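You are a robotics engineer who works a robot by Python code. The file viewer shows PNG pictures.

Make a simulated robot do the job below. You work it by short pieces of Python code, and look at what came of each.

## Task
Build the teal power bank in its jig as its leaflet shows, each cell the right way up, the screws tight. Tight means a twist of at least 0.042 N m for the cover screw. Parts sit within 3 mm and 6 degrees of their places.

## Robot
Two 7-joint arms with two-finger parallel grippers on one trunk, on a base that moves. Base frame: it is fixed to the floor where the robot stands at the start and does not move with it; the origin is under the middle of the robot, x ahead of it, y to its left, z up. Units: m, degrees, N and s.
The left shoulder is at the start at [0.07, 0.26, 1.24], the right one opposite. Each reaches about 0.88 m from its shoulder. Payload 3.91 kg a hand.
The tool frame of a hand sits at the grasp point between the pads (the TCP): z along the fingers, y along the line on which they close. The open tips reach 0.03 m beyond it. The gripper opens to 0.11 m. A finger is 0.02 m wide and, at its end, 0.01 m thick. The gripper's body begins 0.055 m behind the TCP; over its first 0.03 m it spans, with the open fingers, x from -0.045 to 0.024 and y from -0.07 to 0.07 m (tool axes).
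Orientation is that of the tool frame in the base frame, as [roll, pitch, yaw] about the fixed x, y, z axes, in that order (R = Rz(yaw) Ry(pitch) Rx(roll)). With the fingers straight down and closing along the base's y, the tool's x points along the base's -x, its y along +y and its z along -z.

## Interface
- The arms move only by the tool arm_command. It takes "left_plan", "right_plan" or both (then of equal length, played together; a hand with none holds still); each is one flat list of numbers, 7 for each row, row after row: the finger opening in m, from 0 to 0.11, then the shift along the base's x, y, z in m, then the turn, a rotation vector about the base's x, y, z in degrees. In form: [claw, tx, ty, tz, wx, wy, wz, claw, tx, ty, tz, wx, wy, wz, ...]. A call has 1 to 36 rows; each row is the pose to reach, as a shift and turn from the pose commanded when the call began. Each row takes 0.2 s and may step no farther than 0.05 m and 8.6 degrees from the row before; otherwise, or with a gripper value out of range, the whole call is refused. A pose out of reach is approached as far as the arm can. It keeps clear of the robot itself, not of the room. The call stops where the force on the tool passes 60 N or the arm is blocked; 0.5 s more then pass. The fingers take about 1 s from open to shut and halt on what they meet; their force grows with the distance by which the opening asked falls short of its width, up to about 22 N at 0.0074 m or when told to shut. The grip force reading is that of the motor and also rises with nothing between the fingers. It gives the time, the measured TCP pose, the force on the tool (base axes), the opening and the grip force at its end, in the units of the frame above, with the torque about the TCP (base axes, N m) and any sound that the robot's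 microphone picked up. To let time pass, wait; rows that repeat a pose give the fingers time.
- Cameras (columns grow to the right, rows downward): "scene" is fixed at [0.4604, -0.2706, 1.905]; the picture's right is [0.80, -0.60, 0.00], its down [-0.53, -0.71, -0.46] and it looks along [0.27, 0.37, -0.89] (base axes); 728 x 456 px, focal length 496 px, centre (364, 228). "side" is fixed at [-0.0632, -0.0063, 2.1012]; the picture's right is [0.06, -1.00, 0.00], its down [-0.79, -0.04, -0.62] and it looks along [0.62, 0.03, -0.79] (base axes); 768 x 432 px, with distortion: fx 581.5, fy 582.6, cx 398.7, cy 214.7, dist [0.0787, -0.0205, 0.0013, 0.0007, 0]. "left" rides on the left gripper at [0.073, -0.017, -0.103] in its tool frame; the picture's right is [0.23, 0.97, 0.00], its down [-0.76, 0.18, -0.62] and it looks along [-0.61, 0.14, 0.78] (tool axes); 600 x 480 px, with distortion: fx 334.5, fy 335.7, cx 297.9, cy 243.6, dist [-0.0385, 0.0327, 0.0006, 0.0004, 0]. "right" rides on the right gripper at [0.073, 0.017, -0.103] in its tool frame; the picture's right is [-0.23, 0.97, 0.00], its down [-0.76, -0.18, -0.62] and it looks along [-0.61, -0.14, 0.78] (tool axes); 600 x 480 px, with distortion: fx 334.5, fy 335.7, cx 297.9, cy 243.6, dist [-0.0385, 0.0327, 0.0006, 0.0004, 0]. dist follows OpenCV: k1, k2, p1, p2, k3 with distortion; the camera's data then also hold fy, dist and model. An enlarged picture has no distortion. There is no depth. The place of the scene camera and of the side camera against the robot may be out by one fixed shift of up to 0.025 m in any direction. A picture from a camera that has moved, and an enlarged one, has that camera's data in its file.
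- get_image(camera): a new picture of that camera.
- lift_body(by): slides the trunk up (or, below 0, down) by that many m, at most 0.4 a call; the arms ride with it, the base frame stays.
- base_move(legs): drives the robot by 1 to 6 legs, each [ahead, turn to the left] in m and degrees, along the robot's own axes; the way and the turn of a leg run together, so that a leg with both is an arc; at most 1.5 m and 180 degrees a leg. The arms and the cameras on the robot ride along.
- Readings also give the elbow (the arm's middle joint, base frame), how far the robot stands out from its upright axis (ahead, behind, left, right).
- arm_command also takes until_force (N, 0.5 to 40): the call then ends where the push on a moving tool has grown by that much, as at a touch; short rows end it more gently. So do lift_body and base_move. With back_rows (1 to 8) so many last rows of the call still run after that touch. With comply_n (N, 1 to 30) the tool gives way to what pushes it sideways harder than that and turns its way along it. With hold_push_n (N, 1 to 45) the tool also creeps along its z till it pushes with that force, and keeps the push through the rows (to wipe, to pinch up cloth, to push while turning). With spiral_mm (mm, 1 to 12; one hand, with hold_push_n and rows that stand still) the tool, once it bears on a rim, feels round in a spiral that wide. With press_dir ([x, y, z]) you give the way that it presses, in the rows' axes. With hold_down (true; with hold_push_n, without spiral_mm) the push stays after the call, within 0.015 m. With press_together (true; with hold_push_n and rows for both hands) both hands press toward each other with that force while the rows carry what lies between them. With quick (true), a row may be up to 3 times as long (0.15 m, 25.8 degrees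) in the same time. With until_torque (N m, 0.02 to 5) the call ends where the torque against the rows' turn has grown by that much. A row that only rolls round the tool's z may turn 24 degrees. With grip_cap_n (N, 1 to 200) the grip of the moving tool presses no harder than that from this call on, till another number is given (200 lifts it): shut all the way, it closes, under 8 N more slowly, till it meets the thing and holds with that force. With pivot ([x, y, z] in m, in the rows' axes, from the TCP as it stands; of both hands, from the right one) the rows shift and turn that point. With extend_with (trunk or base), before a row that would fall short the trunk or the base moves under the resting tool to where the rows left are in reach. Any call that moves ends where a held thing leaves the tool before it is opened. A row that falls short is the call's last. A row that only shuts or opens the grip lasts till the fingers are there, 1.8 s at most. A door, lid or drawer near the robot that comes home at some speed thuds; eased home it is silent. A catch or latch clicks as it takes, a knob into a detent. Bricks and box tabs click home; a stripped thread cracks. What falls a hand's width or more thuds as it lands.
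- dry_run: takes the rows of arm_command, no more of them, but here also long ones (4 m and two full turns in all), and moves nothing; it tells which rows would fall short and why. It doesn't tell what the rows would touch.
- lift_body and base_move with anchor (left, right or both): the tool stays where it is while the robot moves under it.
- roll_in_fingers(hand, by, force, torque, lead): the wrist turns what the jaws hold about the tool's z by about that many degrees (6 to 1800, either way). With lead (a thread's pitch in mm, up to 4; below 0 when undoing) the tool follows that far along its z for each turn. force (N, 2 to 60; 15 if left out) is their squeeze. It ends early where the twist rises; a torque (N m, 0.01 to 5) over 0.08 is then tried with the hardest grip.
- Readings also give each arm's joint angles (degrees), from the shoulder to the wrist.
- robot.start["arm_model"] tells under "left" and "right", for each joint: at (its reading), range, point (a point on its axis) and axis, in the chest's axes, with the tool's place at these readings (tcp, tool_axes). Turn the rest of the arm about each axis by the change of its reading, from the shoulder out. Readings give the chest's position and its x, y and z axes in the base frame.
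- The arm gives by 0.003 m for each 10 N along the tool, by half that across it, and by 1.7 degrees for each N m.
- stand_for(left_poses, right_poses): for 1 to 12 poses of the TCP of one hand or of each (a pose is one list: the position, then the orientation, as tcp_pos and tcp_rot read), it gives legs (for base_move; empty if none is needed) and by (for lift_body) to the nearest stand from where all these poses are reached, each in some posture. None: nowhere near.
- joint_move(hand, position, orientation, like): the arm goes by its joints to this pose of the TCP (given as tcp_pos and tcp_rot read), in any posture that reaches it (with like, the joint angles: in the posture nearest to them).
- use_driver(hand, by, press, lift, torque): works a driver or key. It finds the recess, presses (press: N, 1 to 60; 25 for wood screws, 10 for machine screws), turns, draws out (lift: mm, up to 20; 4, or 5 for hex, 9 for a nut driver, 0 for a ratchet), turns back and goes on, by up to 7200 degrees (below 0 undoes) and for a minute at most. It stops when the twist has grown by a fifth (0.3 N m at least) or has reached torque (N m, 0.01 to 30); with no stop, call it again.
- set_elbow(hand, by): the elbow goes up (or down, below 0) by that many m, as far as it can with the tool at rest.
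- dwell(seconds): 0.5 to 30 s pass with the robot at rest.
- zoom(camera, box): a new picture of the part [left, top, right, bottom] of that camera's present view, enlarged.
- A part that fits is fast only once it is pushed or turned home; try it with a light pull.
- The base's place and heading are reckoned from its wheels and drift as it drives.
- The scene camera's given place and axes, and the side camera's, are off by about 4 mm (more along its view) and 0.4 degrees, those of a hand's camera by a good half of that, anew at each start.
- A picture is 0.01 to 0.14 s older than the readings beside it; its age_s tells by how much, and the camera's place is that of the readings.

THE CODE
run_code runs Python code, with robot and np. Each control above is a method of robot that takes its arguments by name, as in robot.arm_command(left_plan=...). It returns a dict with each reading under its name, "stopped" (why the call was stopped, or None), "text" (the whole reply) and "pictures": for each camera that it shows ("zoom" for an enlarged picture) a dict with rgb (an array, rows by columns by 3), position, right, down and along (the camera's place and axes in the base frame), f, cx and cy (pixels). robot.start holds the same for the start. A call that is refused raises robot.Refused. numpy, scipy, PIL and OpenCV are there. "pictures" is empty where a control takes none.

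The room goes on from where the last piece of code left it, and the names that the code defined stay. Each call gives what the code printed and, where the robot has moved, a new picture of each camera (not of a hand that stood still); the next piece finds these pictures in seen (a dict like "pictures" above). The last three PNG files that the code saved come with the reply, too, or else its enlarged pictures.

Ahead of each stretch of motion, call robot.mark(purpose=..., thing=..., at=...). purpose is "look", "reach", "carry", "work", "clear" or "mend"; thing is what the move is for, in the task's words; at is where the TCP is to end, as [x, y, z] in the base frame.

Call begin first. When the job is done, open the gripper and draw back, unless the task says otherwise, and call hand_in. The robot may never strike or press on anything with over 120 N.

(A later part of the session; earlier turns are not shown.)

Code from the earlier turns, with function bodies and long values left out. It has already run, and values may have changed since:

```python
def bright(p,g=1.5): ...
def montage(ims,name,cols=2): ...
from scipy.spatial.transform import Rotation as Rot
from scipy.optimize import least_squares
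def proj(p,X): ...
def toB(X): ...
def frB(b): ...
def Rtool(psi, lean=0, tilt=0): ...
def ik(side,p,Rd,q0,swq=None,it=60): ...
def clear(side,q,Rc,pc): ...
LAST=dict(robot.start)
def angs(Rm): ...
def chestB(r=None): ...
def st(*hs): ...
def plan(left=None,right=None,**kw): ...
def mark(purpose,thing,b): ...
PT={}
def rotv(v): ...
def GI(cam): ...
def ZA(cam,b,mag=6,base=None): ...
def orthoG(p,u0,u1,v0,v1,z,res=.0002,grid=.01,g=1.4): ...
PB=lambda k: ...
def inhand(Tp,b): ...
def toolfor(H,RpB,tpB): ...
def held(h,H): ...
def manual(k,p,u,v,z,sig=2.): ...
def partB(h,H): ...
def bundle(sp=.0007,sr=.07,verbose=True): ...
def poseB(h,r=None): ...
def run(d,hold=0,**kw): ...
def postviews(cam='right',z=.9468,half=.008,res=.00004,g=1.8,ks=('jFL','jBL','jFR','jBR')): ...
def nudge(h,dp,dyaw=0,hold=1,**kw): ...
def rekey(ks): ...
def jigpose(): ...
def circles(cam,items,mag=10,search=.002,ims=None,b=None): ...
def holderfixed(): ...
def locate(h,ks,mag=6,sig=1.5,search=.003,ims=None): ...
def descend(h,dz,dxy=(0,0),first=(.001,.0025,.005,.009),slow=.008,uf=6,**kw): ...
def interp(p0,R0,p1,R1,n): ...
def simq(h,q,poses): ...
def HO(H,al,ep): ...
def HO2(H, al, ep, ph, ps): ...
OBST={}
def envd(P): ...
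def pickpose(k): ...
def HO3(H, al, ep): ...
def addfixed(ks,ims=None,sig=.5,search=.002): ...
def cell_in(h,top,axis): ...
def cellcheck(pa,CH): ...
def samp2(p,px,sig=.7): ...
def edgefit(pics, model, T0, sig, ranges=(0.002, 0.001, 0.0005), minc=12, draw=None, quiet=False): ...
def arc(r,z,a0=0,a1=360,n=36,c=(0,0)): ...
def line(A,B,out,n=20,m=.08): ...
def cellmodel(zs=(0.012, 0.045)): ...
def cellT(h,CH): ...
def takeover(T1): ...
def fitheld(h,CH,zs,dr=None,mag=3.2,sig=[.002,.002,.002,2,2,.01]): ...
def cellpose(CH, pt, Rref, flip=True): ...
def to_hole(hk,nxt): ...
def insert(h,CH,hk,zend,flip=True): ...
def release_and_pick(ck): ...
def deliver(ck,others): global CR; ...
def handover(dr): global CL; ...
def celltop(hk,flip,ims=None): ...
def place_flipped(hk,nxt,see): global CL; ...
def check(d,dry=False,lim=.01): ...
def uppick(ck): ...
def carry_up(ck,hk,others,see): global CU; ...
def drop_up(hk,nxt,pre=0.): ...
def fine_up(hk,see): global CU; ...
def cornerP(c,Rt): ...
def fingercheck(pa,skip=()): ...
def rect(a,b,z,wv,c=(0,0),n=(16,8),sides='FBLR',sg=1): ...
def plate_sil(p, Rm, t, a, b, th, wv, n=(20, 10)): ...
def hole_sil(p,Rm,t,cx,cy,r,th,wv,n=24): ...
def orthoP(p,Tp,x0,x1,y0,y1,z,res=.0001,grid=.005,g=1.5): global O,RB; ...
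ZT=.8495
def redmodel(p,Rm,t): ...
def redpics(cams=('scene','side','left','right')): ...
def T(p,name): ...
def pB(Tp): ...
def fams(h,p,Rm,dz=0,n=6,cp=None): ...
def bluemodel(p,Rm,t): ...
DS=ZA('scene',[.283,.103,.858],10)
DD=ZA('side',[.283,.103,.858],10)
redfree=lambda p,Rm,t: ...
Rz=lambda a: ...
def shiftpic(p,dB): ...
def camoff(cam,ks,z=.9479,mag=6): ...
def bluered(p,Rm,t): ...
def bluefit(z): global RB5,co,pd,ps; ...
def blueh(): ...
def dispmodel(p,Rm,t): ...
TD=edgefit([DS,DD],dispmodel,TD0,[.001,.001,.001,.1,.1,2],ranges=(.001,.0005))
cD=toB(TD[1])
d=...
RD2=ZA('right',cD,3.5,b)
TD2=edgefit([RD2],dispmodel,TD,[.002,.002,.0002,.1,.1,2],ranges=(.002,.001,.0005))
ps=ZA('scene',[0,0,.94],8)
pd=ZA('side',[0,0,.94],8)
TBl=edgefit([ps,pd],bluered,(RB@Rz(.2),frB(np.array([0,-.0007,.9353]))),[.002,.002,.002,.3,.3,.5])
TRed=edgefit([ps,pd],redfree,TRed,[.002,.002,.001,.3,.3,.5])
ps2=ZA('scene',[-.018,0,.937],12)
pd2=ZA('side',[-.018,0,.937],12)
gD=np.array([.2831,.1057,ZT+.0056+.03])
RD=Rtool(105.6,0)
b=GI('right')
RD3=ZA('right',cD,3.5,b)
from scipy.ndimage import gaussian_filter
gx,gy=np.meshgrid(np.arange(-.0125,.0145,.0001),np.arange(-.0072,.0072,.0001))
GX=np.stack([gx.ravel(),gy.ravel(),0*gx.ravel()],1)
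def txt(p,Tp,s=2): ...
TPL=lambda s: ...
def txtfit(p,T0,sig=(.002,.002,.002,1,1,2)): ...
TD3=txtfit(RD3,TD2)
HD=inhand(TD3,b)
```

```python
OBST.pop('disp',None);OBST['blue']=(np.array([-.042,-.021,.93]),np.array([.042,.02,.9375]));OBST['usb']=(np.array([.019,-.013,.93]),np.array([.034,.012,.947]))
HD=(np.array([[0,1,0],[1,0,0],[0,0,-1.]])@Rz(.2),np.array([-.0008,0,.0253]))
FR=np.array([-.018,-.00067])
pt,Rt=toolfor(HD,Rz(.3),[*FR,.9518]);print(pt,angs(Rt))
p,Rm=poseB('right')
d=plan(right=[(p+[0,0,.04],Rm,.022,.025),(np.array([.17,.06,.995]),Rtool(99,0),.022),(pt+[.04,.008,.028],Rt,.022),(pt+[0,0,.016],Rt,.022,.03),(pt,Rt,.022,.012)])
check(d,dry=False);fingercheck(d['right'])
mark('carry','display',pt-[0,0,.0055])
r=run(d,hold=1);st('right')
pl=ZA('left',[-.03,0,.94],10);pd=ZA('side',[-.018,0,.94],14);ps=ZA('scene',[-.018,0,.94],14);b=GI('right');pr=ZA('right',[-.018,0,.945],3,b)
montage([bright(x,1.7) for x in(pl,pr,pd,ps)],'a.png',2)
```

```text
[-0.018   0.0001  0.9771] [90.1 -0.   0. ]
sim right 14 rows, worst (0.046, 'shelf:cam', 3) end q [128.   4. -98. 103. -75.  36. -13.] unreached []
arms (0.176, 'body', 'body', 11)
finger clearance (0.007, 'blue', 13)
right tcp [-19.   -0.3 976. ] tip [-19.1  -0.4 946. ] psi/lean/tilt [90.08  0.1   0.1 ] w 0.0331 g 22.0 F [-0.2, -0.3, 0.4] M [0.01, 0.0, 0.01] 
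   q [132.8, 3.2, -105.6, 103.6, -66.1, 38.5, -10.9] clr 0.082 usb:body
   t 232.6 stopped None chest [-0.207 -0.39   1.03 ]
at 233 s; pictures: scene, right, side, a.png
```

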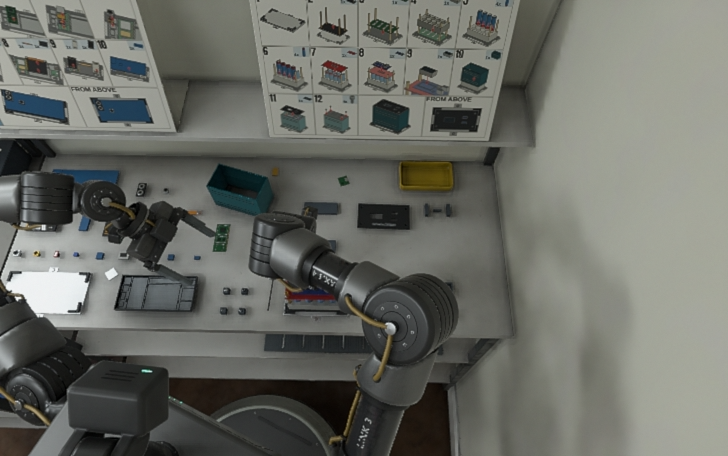

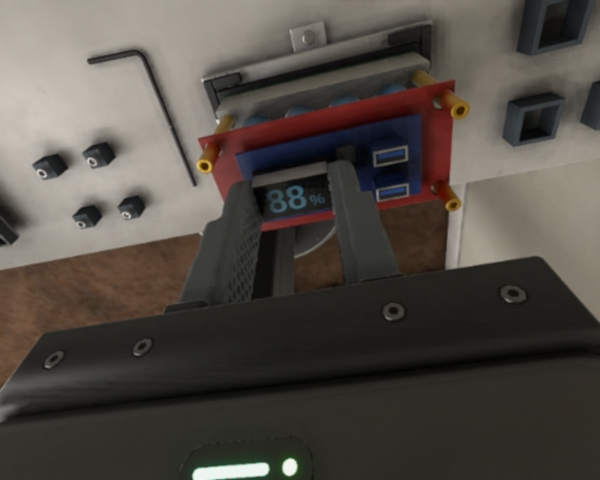

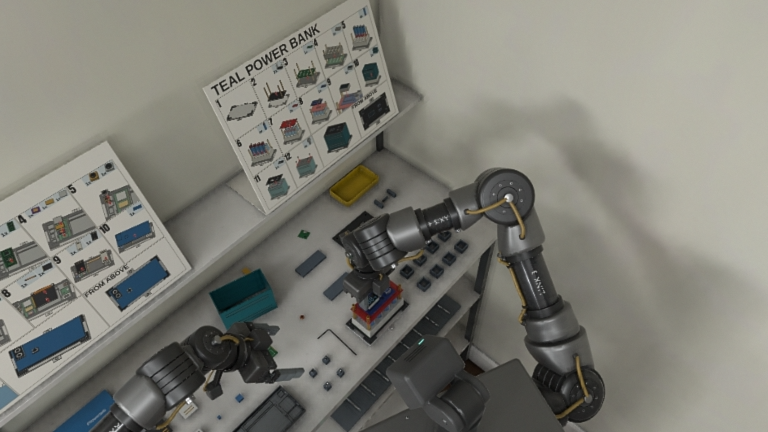

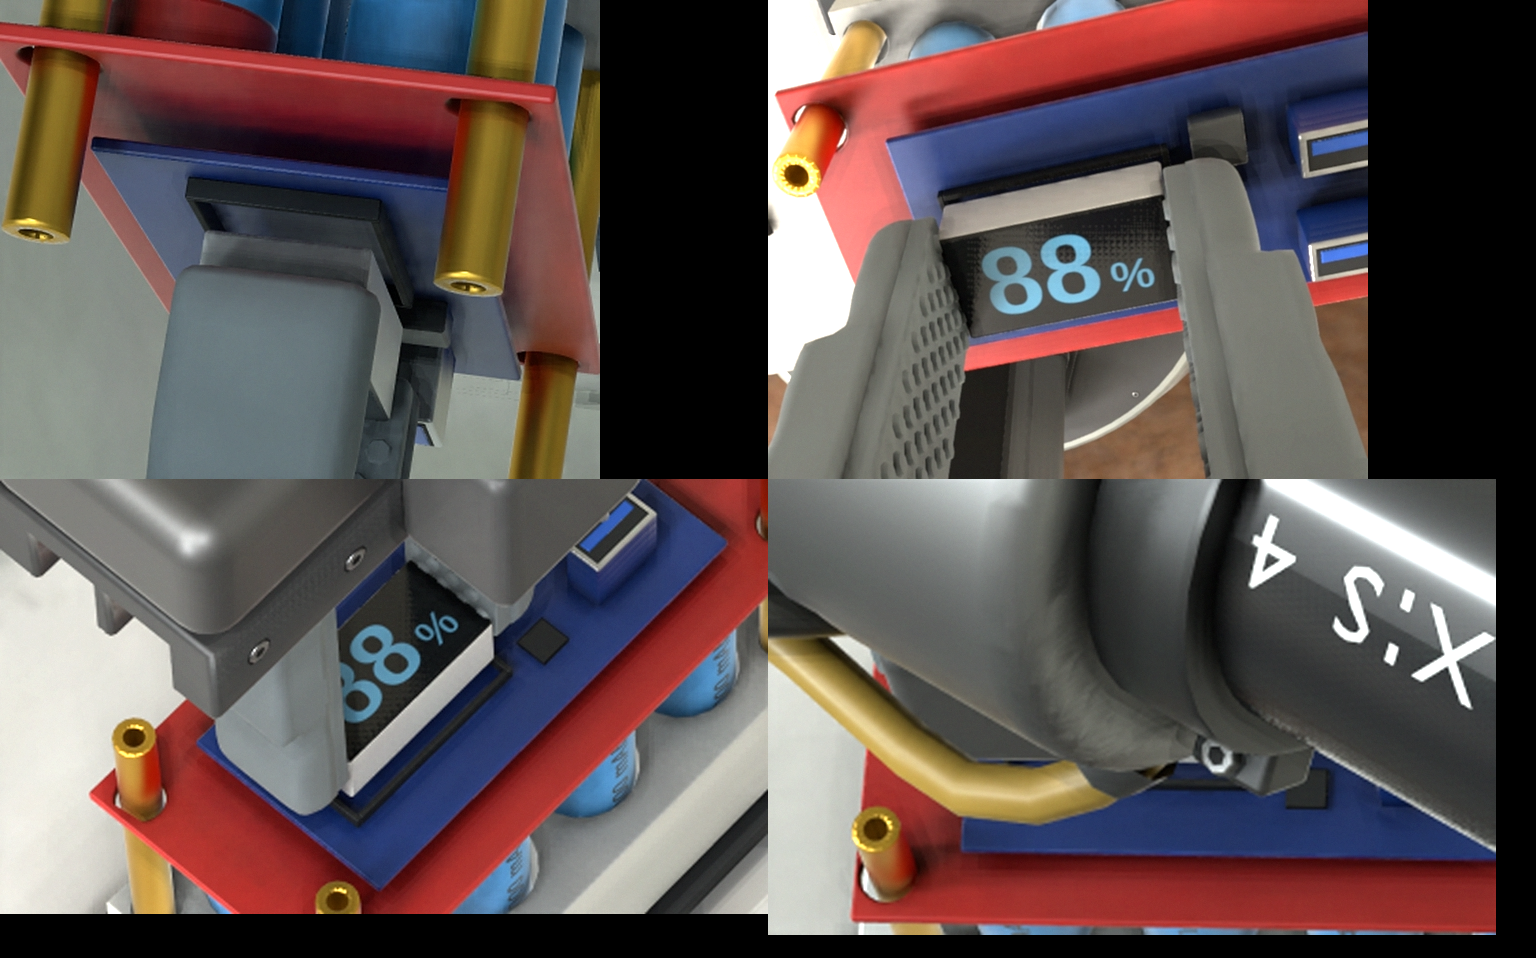

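```python
def planeU(u): return (RB@np.array([[0,0,1],[1,0,0],[0,1,0.]]),frB(np.array([u,0,.9])))
def planeV(v): return (RB@np.array([[1,0,0],[0,0,-1],[0,1,0.]]),frB(np.array([0,v,.9])))
def dviews(pl,pd,pr):
    return [orthoP(pl,planeU(-.0364),-.016,.014,.032,.05,0,.00004,.002,2.2),orthoP(pl,planeU(-.035),-.016,.014,.032,.05,0,.00004,.002,2.2),
      orthoP(pd,planeV(-.0111),-.04,.004,.032,.054,0,.00005,.002,1.8),orthoP(pd,planeV(-.0097),-.04,.004,.032,.054,0,.00005,.002,1.8),
      orthoP(pr,planeV(.0098),-.04,.004,.032,.054,0,.00005,.002,1.8),orthoP(pr,planeV(.0083),-.04,.004,.032,.054,0,.00005,.002,1.8)]
montage(dviews(pl,pd,pr),'a.png',2)
```

```text
at 233 s; pictures: a.png
```

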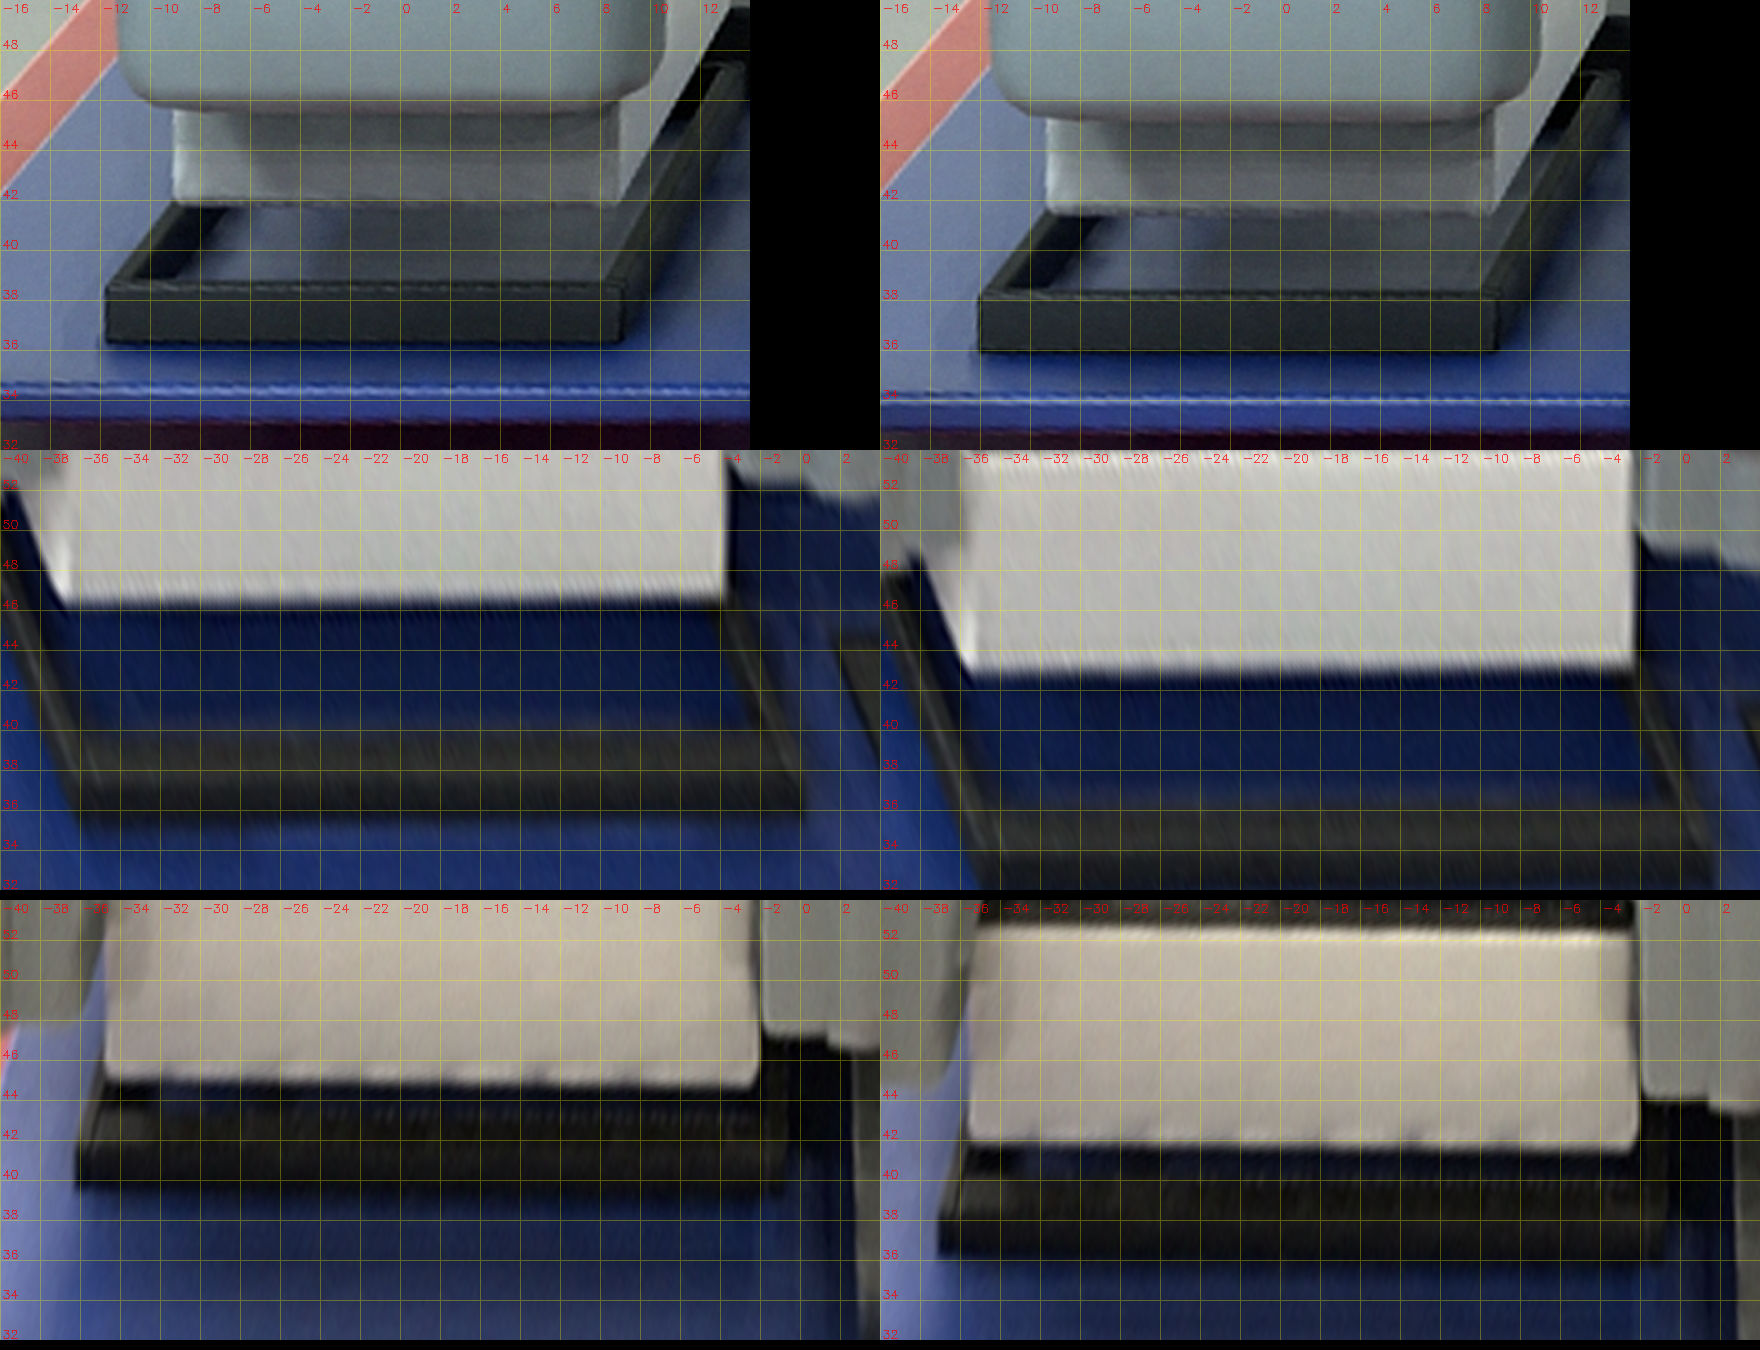

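```python
r=nudge('right',[0,-1.05,-1.9]);st('right')
pl=ZA('left',[-.03,0,.94],10);pd=ZA('side',[-.018,0,.94],14);b=GI('right');pr=ZA('right',[-.018,0,.945],3,b)
montage(dviews(pl,pd,pr),'a.png',2)
```

```text
right tcp [-19.6  -1.  974.6] tip [-19.6  -1.  944.6] psi/lean/tilt [90.08  0.1   0.1 ] w 0.0331 g 22.1 F [0.1, 0.2, -0.2] M [-0.05, 0.0, 0.01] 
   q [132.6, 3.3, -105.4, 104.1, -66.1, 38.2, -10.5] clr 0.080 usb:body
   t 233.2 stopped None chest [-0.207 -0.39   1.03 ]
at 233 s; pictures: scene, side, a.png
```

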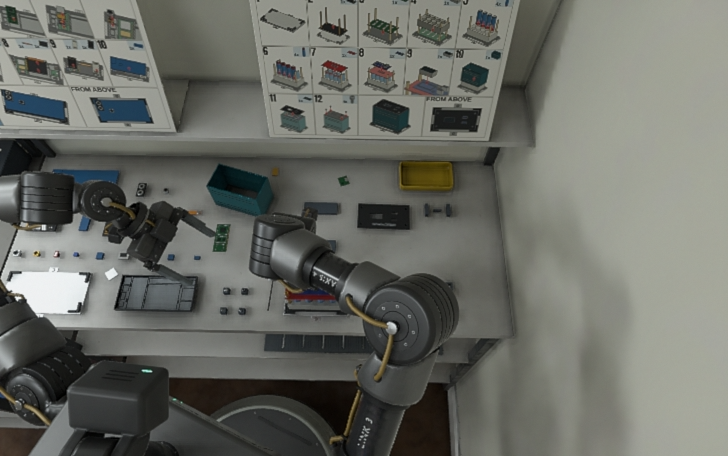

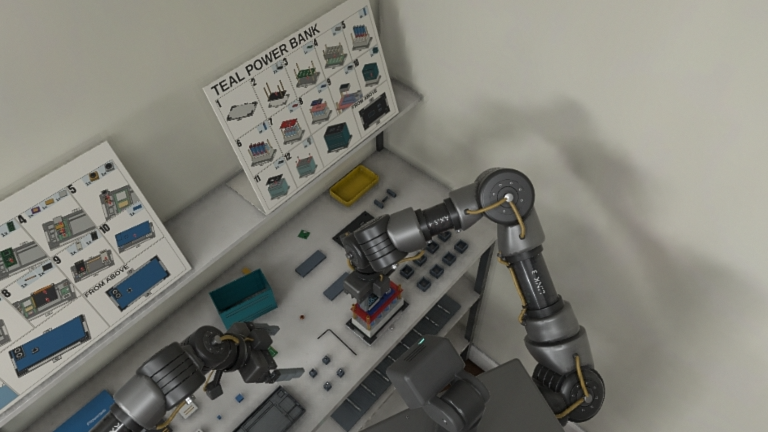

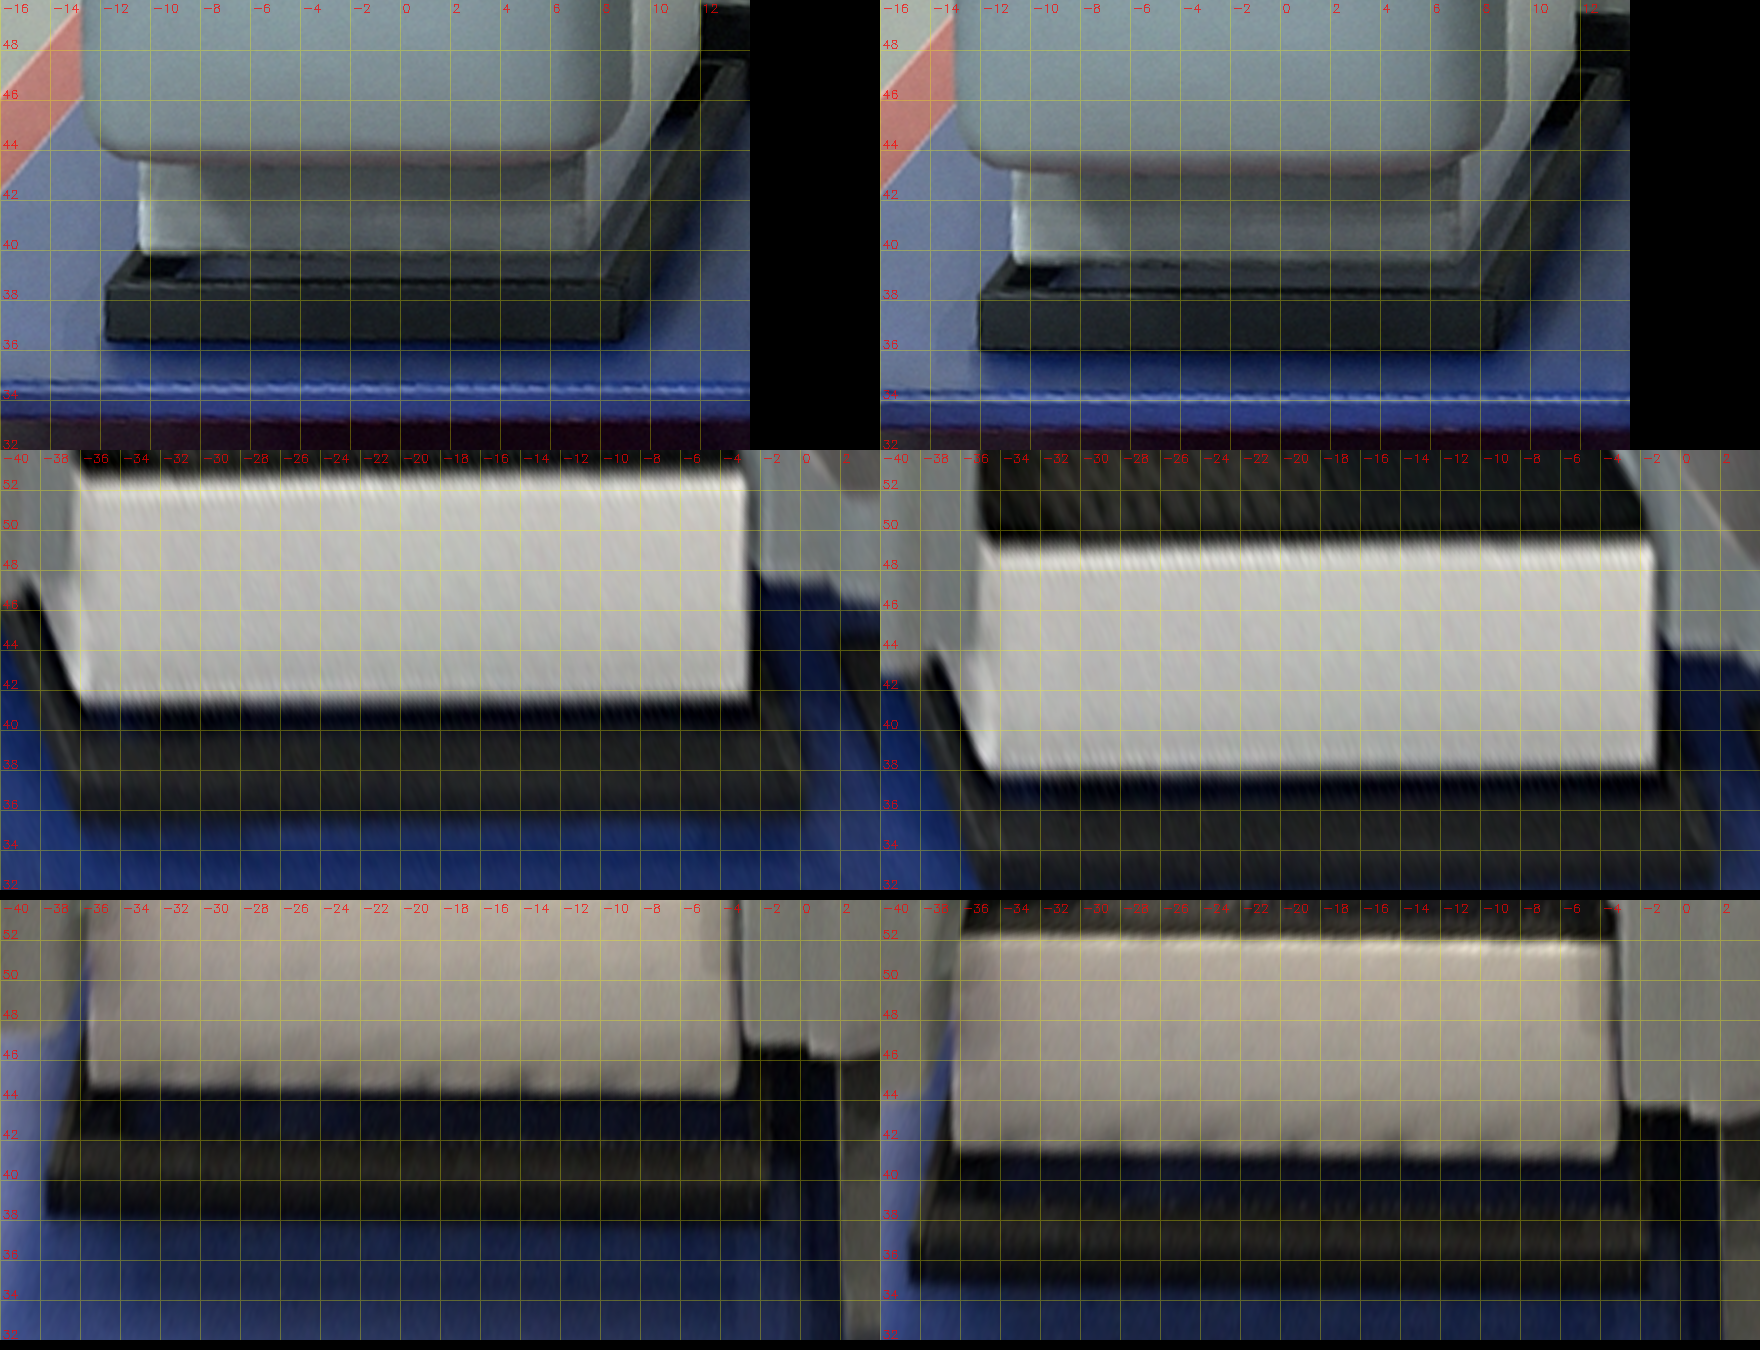

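```python
mark('work','display',poseB('right')[0]-[0,0,.0035])
r=descend('right',.0058,(0,.2),first=(.0008,.0018,.003,.004,.005),uf=12);st('right')
pl=ZA('left',[-.03,0,.94],10);pd=ZA('side',[-.018,0,.94],14);b=GI('right');pr=ZA('right',[-.018,0,.945],3,b)
montage(dviews(pl,pd,pr)[:4],'a.png',2)
```

```text
>> heard: snap
right tcp [-19.5  -0.2 970. ] tip [-19.5  -0.2 940. ] psi/lean/tilt [90.08 -0.1   0.  ] w 0.0331 g 22.2 F [1.7, 0.2, 6.2] M [0.05, -0.07, 0.0] 
   q [132.3, 3.3, -105.5, 104.4, -66.0, 37.5, -10.3] clr 0.077 jFL:body
   t 234.6 stopped None chest [-0.207 -0.391  1.03 ]
at 235 s; pictures: scene, side, a.png
```

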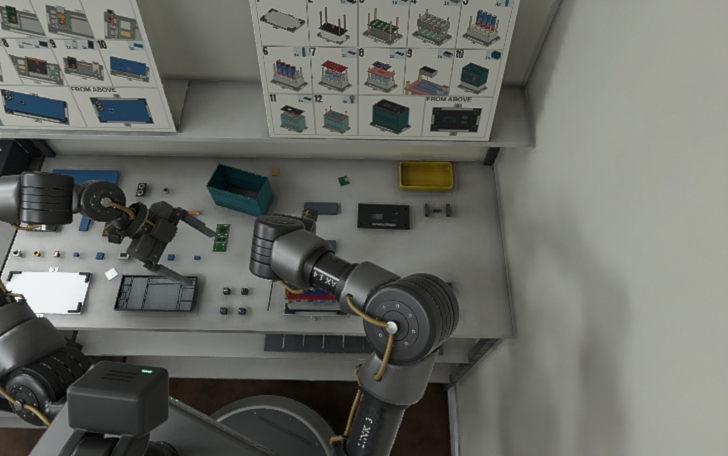

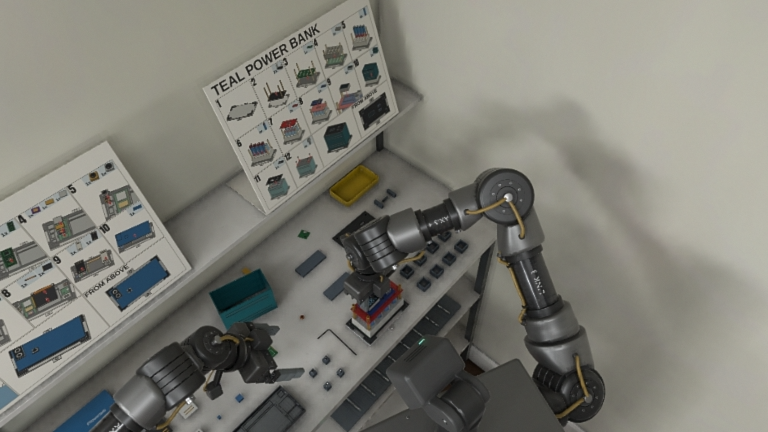

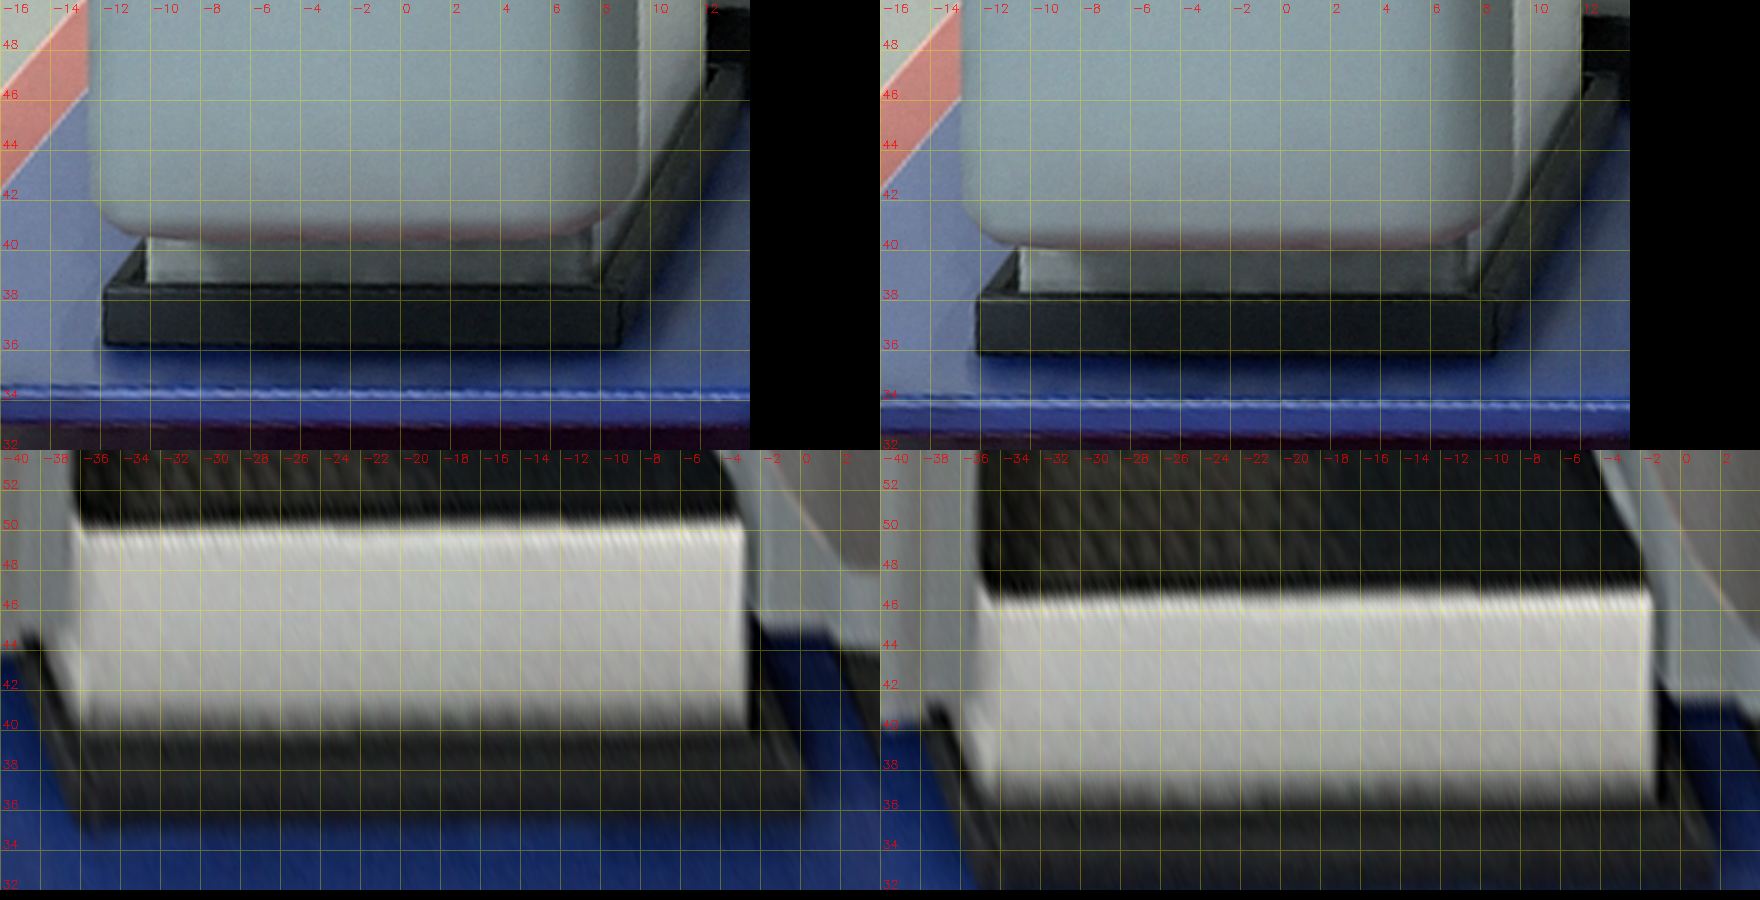

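```python
print([ (k,np.round(PB(k)*1e3,1).tolist()) for k in PT if k.startswith('sh')])
SS=ZA('scene',[-.19,.248,.9],6);SD=ZA('side',[-.19,.248,.9],6)
montage([bright(SS,1.7),bright(SD,1.7),orthoG(SS,-.27,-.11,.19,.31,.937,.0002,.01,2),orthoG(SD,-.27,-.11,.19,.31,.937,.0002,.01,2)],'a.png',2)
```

```text
[('shFLb', [-259.7, 231.4, 851.0]), ('shFRb', [-141.1, 196.2, 850.2])]
at 235 s; pictures: a.png
```

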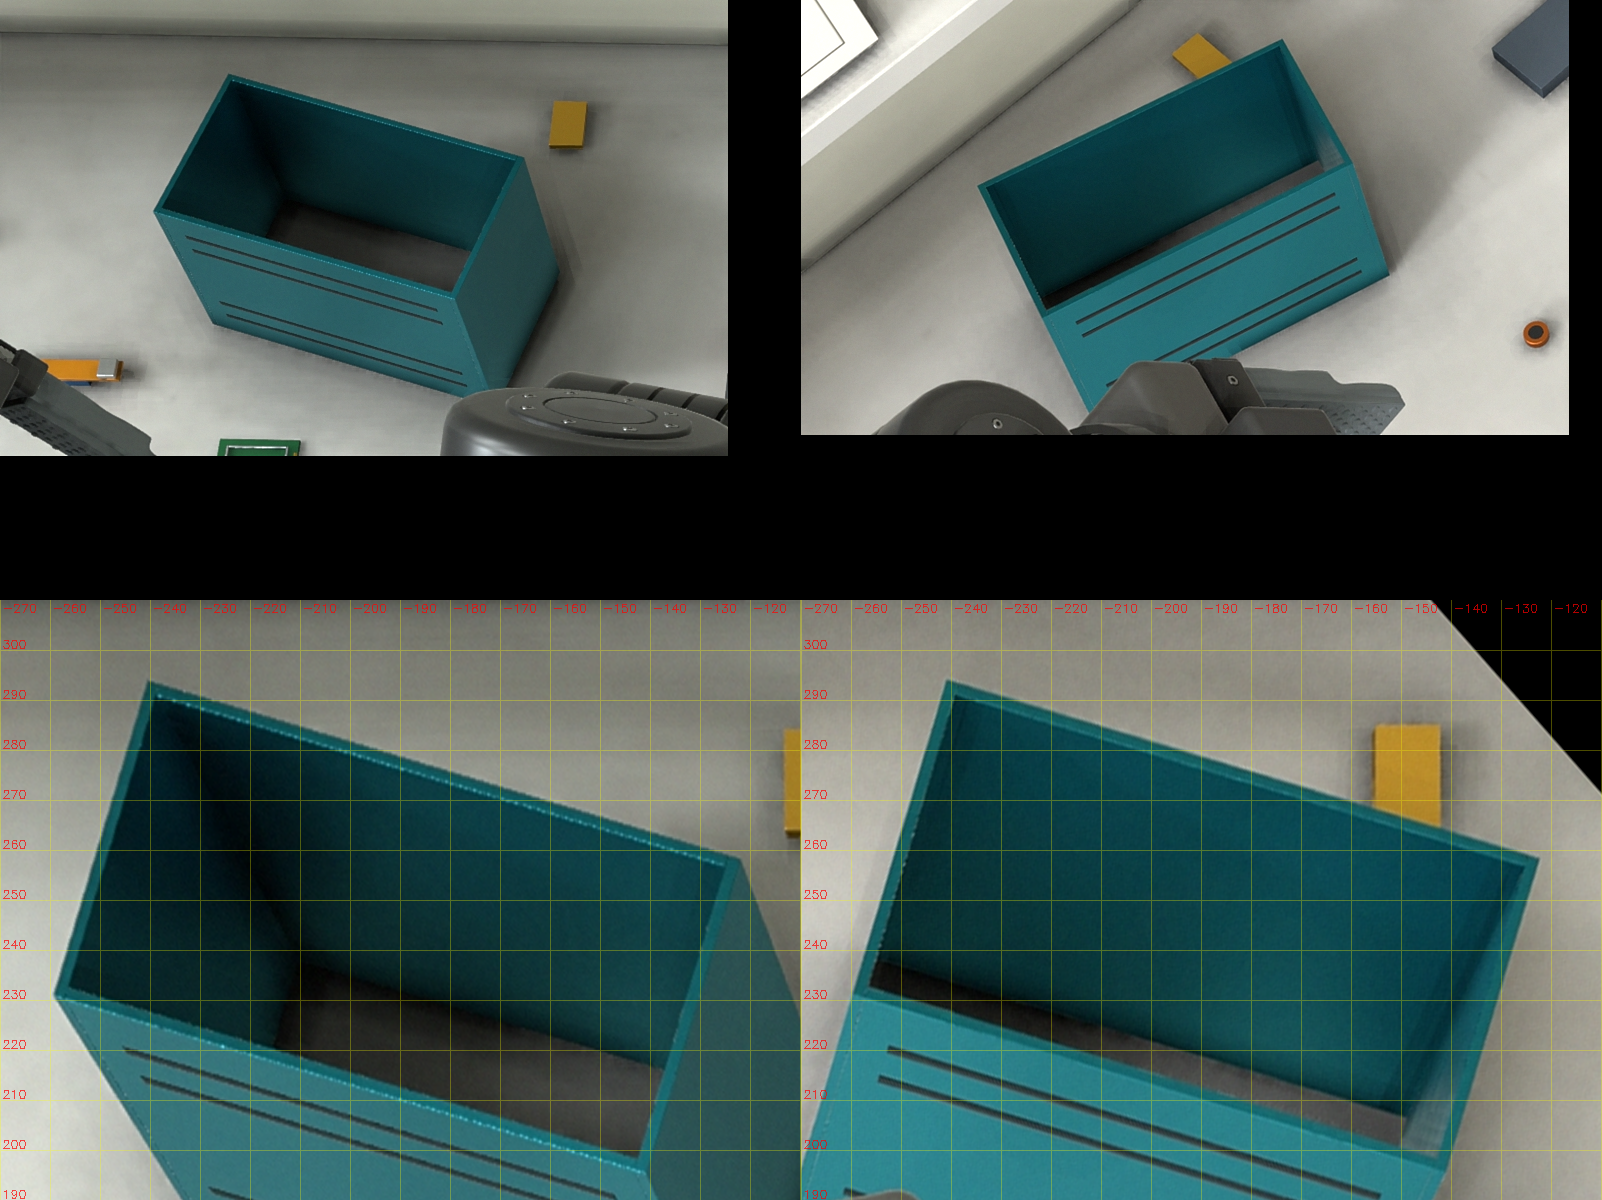

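```python
SA,SBh,SH=.06175,.03275,.088
TEAL=[1,-.15,-.25]
def shellmodel(p,Rm,t,wv=None):
    wv=wv or TEAL
    c=Rm.T@(p['position']-t);o=[]
    near={'F':c[1]<-SBh,'B':c[1]>SBh,'L':c[0]<-SA,'R':c[0]>SA}
    for s in'FBLR': o+=rect(SA,SBh,-SH if near[s] else 0,wv,n=(20,10),sides=s)
    for sx,nx in((-1,'L'),(1,'R')):
        for sy,ny in((-1,'F'),(1,'B')):
            if near[nx]!=near[ny]: o.append((*line([sx*SA,sy*SBh,0],[sx*SA,sy*SBh,-SH],[0,sy,0] if near[nx] else [sx,0,0],12),wv))
    return o
dr=[];TS=edgefit([SS,SD],shellmodel,(RB@Rz(-16.7),frB(np.array([-.19075,.24465,.9375]))),[.002,.002,.001,.3,.3,1],draw=dr);print(pB(TS))
montage(dr,'a.png',2)
cS=toB(TS[1]);obs_sh=OBST.pop('shell')
for lean in(-50,-55,-60,-65):
    Rm=Rtool(163.3,lean);tip=cS+Rz(-16.7)@[-.0,0,-.028];print('pick',lean);fams('right',tip-Rm[:,2]*.03,Rm,n=4)
    Rm=Rtool(180,lean)
    for z in(.92,1.02): print(' place',z);fams('right',np.array([0,0,z])-Rm[:,2]*.03,Rm,n=4)
OBST['shell']=obs_sh
```

```text
edgefit n 143 inl 0.79 dz [-0.22  0.03 -0.64  0.59  0.08  0.04] +- [0.08 0.14 0.19 0.1  0.14 0.11]
[-190.95  244.74  936.86] rpy [  0.59   0.08 -16.66]
pick -50
   [93, -20, -55, 23, -76, 11, -144] 1 shelf:j5
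   [97, -12, -85, 45, -54, 31, -116] 7 shelf:j6
   [105, -10, -112, 56, -19, 40, -87] 10 shelf:j6
   [113, -16, -143, 55, 24, 39, -53] 17 shelf:j6
 place 0.92
   [130, 23, -144, 111, 11, 41, -93] 23 jFR:body
   [116, 33, -115, 110, -22, 40, -102] 9 wall:elbow
   [98, 35, -84, 109, -52, 36, -111] 6 wall:elbow
   [80, 28, -53, 106, -81, 29, -118] 18 wall:elbow
 place 1.02
   [94, 27, -54, 101, -81, 38, -112] 24 wall:elbow
   [110, 34, -84, 104, -50, 47, -103] 14 wall:elbow
   [127, 33, -114, 106, -19, 51, -93] 21 wall:elbow
   [139, 24, -141, 106, 15, 51, -81] 63 wall:elbow
pick -55
   [85, -21, -25, 21, -81, -16, -157] 13 shelf:j5
   [90, -12, -69, 43, -63, 21, -128] 16 shelf:j5
   [102, -7, -106, 58, -21, 37, -91] 23 shelf:j6
   [111, -14, -142, 57, 27, 36, -54] 28 shelf:cam
 place 0.92
   [127, 25, -144, 110, 14, 41, -93] 23 jFR:body
   [113, 35, -114, 110, -18, 41, -103] 0 wall:elbow
   [95, 37, -83, 108, -48, 38, -111] -2 wall:elbow
   [77, 30, -52, 105, -77, 31, -119] 11 wall:elbow
 place 1.02
   [91, 29, -52, 101, -77, 39, -112] 15 wall:elbow
   [107, 36, -83, 105, -46, 47, -103] 5 wall:elbow
   [123, 35, -113, 107, -15, 50, -92] 9 wall:elbow
   [137, 27, -141, 107, 18, 50, -80] 48 wall:elbow
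pick -60
   [80, -20, -17, 27, -81, -21, -159] -7 jFR:elbow
   [85, -10, -62, 45, -63, 17, -131] 11 jFR:elbow
   [97, -5, -101, 60, -22, 34, -96] 34 shelf:cam
   [109, -12, -142, 58, 31, 33, -56] 34 shelf:cam
 place 0.92
   [124, 27, -143, 109, 18, 42, -93] 21 jFR:body
   [110, 37, -114, 109, -15, 42, -103] -7 wall:elbow
   [91, 38, -82, 108, -44, 39, -112] -9 wall:elbow
   [72, 29, -46, 105, -79, 31, -121] 12 wall:elbow
 place 1.02
   [85, 29, -46, 102, -78, 39, -112] 12 wall:elbow
   [100, 37, -76, 105, -47, 46, -103] -2 wall:elbow
   [120, 37, -112, 107, -11, 50, -91] 0 wall:elbow
   [135, 26, -145, 107, 27, 49, -78] 45 wall:elbow
pick -65
   [76, -19, -15, 31, -81, -19, -159] -22 jFR:elbow
   [82, -8, -60, 49, -60, 18, -132] 12 jFR:elbow
   [94, -3, -99, 61, -19, 33, -97] 42 shelf:cam
   [106, -11, -141, 58, 34, 30, -57] 42 shelf:cam
 place 0.92
   [121, 29, -142, 109, 21, 43, -93] 17 wall:elbow
   [106, 38, -113, 109, -11, 44, -103] -13 wall:elbow
   [85, 39, -76, 107, -45, 40, -114] -14 wall:elbow
   [67, 28, -40, 104, -80, 31, -123] 16 wall:elbow
 place 1.02
   [132, 28, -144, 106, 31, 48, -77] 33 wall:elbow
   [117, 39, -111, 107, -7, 50, -90] -8 wall:elbow
   [97, 39, -75, 106, -43, 47, -103] -10 wall:elbow
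   [79, 28, -40, 102, -79, 38, -113] 13 wall:elbow
at 235 s; pictures: a.png
```

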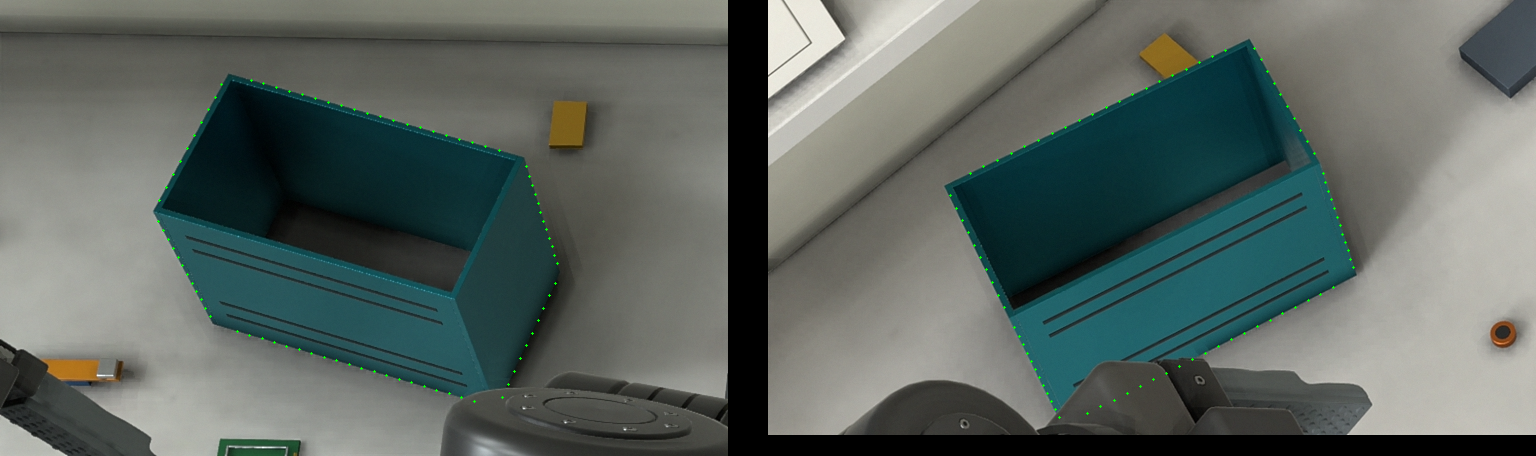

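```python
print(PB('orange'))
OBST['disp']=(np.array([-.036,-.01,.93]),np.array([0,.009,.947]))
LS=-58;yS=-16.66;RS_=Rtool(180+yS,LS);axS=Rz(yS)@[1,0,0]
tipS=np.array([cS[0],cS[1],.9375-.026])+axS*(-.004);gS=tipS-RS_[:,2]*.03
print('body corner rel shell',[np.round((Rz(-yS)@(gS+RS_@[x,0,z]-[cS[0],cS[1],.9375]))*1e3) for x,z in((-.045,-.055),(.024,-.055),(-.02,-.055))])
p,Rm=poseB('right')
wpA=[(p+[0,0,.025],Rm,.05,.02),(np.array([-.035,.075,1.0]),Rtool(120,-22),.07),(gS+axS*.095+[0,-.045,.018],Rtool(158,-53),.09),(gS+axS*.085,RS_,.09),(gS+axS*.04,RS_,.09,.03)]
d=plan(right=wpA);OBST.pop('shell');check(d,dry=False,lim=0);OBST['shell']=obs_sh
def simrows(h,q,rows_,verbose=True):
    Rc,pc=chestB();out=[]
    for p,Rm,_ in rows_:
        q,ok=ik(h,Rc.T@(p-pc),Rc.T@Rm,q);c=clear(h,q,Rc,pc)
        if verbose: print(np.round(p*1e3),np.round(q).astype(int).tolist(),int(c[0]*1e3),c[1],'' if ok else 'UNREACH')
    return q
def lin(wps,n=3):
    o=[]
    for (a,Ra),(b,Rb) in zip(wps,wps[1:]):
        for f in np.linspace(0,1,n+1)[1:]: o.append((a+(b-a)*f,Rot.from_rotvec(Rot.from_matrix(Rb@Ra.T).as_rotvec()*f).as_matrix()@Ra,0))
    return o
OBST.pop('shell')
q=simrows('right',np.array(LAST['right_joint angles']),d['right']+[(gS,RS_,0)])
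RJ=Rtool(180,LS);gJ=np.array([-.004,0,.948-.026])-RJ[:,2]*.03
wpB=[(gS,RS_),(gS+[.005,-.003,.01],RS_),(gS+[.03,-.06,.03],Rtool(167,LS)),(gJ+[-.1,.08,.11],Rtool(175,LS)),(gJ+[0,0,.1],RJ),(gJ,RJ)]
print();q2=simrows('right',q,lin(wpB))
OBST['shell']=obs_sh
```

```text
[-0.1212  0.132   0.854 ]
body corner rel shell [array([ 92.,   0., -19.]), array([55.,  0., 39.]), array([79.,  0.,  2.])]
sim right 18 rows, worst (0.029, 'shelf:cam', 14) end q [ 101.   -0. -107.   65.  -16.   36.  -91.] unreached []
arms (0.168, 'body', 'body', 5)
[-19.  -0. 980.] [133, 3, -105, 104, -66, 39, -11] 84 jFL:body 
[-20.   3. 995.] [135, 3, -105, 102, -67, 40, -13] 99 jFL:body 
[-23.  17. 996.] [135, 4, -105, 102, -64, 36, -18] 97 usb:body 
[-26.  31. 997.] [134, 5, -105, 103, -62, 33, -22] 96 usb:body 
[-29.  45. 998.] [134, 6, -106, 103, -59, 29, -27] 94 usb:body 
[-32.  59. 999.] [133, 6, -106, 102, -56, 26, -33] 93 disp:body 
[ -35.   73. 1000.] [132, 7, -106, 102, -53, 23, -38] 90 disp:body 
[-40.  86. 993.] [129, 9, -106, 102, -49, 20, -44] 81 jBL:body 
[-47.  99. 986.] [126, 10, -106, 101, -45, 18, -50] 70 jBL:body 
[-53. 112. 978.] [123, 12, -106, 100, -40, 16, -56] 60 jBL:body 
[-59. 125. 970.] [119, 13, -107, 98, -36, 16, -63] 53 jBL:body 
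[-65. 137. 963.] [116, 13, -107, 96, -31, 17, -70] 49 jBL:body 
[-72. 150. 955.] [112, 13, -107, 92, -26, 20, -77] 49 shelf:cam 
[-78. 163. 947.] [109, 12, -107, 88, -22, 23, -83] 43 shelf:cam 
[-85. 194. 935.] [104, 9, -108, 78, -18, 31, -89] 29 shelf:cam 
[-101.  218.  927.] [102, 4, -108, 69, -16, 36, -92] 29 shelf:cam 
[-122.  224.  927.] [101, 1, -107, 66, -16, 36, -91] 29 shelf:cam 
[-132.  227.  927.] [101, 0, -107, 65, -16, 36, -91] 29 shelf:cam 
[-170.  239.  927.] [101, -6, -107, 59, -16, 36, -90] 29 shelf:cam 

[-169.  238.  931.] [101, -6, -107, 59, -16, 36, -89] 26 shelf:cam 
[-167.  237.  934.] [101, -5, -107, 60, -17, 36, -89] 22 shelf:cam 
[-165.  236.  937.] [102, -5, -107, 60, -17, 36, -89] 19 shelf:cam 
[-157.  217.  944.] [103, -2, -106, 67, -17, 35, -89] 13 shelf:cam 
[-149.  198.  951.] [104, 1, -105, 72, -17, 34, -89] 14 shelf:cam 
[-140.  179.  957.] [105, 4, -105, 77, -17, 33, -89] 23 shelf:cam 
[-120.  146.  988.] [108, 10, -103, 84, -18, 35, -88] 48 shelf:cam 
[ -99.  113. 1018.] [112, 15, -102, 90, -19, 37, -87] 70 shelf:body 
[ -79.   80. 1048.] [115, 20, -100, 95, -20, 41, -86] 77 wall:elbow 
[ -45.   53. 1045.] [115, 26, -101, 100, -20, 43, -88] 48 wall:elbow 
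[ -12.   27. 1041.] [116, 31, -102, 104, -20, 46, -91] 23 wall:elbow 
[  21.    0. 1038.] [117, 37, -104, 107, -21, 49, -94] 0 wall:elbow 
[  21.   -0. 1005.] [115, 37, -106, 108, -21, 46, -97] -2 wall:elbow 
[ 21.  -0. 971.] [112, 37, -108, 109, -20, 44, -100] -4 wall:elbow 
[ 21.  -0. 938.] [109, 37, -110, 110, -20, 41, -104] -5 wall:elbow
at 235 s; pictures: none, as the robot has not moved
```

```python
LS=-60;RS_=Rtool(180+yS,LS)
tipS=np.array([cS[0],cS[1],.9375-.028])+axS*(-.006);gS=tipS-RS_[:,2]*.03
print('body corner rel shell',[np.round((Rz(-yS)@(gS+RS_@[x,0,z]-[cS[0],cS[1],.9375]))*1e3) for x,z in((-.045,-.055),(.024,-.055),(-.02,-.055))])
p,Rm=poseB('right')
mark('clear','display',p+[0,0,.025])
r=run({'right':[(p+[0,0,.0005],Rm,.04)]},hold=1)
p,Rm=poseB('right')
wpA=[(p+[0,0,.025],Rm,.046,.02),(np.array([-.035,.075,1.0]),Rtool(120,-22),.07),(gS+axS*.11+[0,-.045,.012],Rtool(158,-55),.092),(gS+axS*.085,RS_,.092,.025)]
d=plan(right=wpA);check(d,dry=False,lim=.02);fingercheck(d['right'][3:])
mark('reach','teal shell',gS)
r=run(d,hold=1);st('right')
```

```text
body corner rel shell [array([ 90.,   0., -24.]), array([56.,  0., 35.]), array([78.,  0., -3.])]
sim right 18 rows, worst (0.034, 'shelf:cam', 16) end q [ 101.    6. -107.   70.  -14.   36.  -92.] unreached []
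arms (0.168, 'body', 'body', 5)
finger clearance (0.015, 'shell', 14)
right tcp [-89.3 214.7 923.7] tip [-114.2  222.2  908.7] psi/lean/tilt [163.17 -60.1    0.02] w 0.0914 g 0.0 F [0.4, -0.8, 0.3] M [0.0, 0.02, -0.01] 
   q [100.2, 6.3, -106.5, 70.1, -15.4, 35.8, -93.0] clr 0.034 shelf:cam
   t 240.0 stopped None chest [-0.207 -0.391  1.03 ]
at 240 s; pictures: scene, right, side
```

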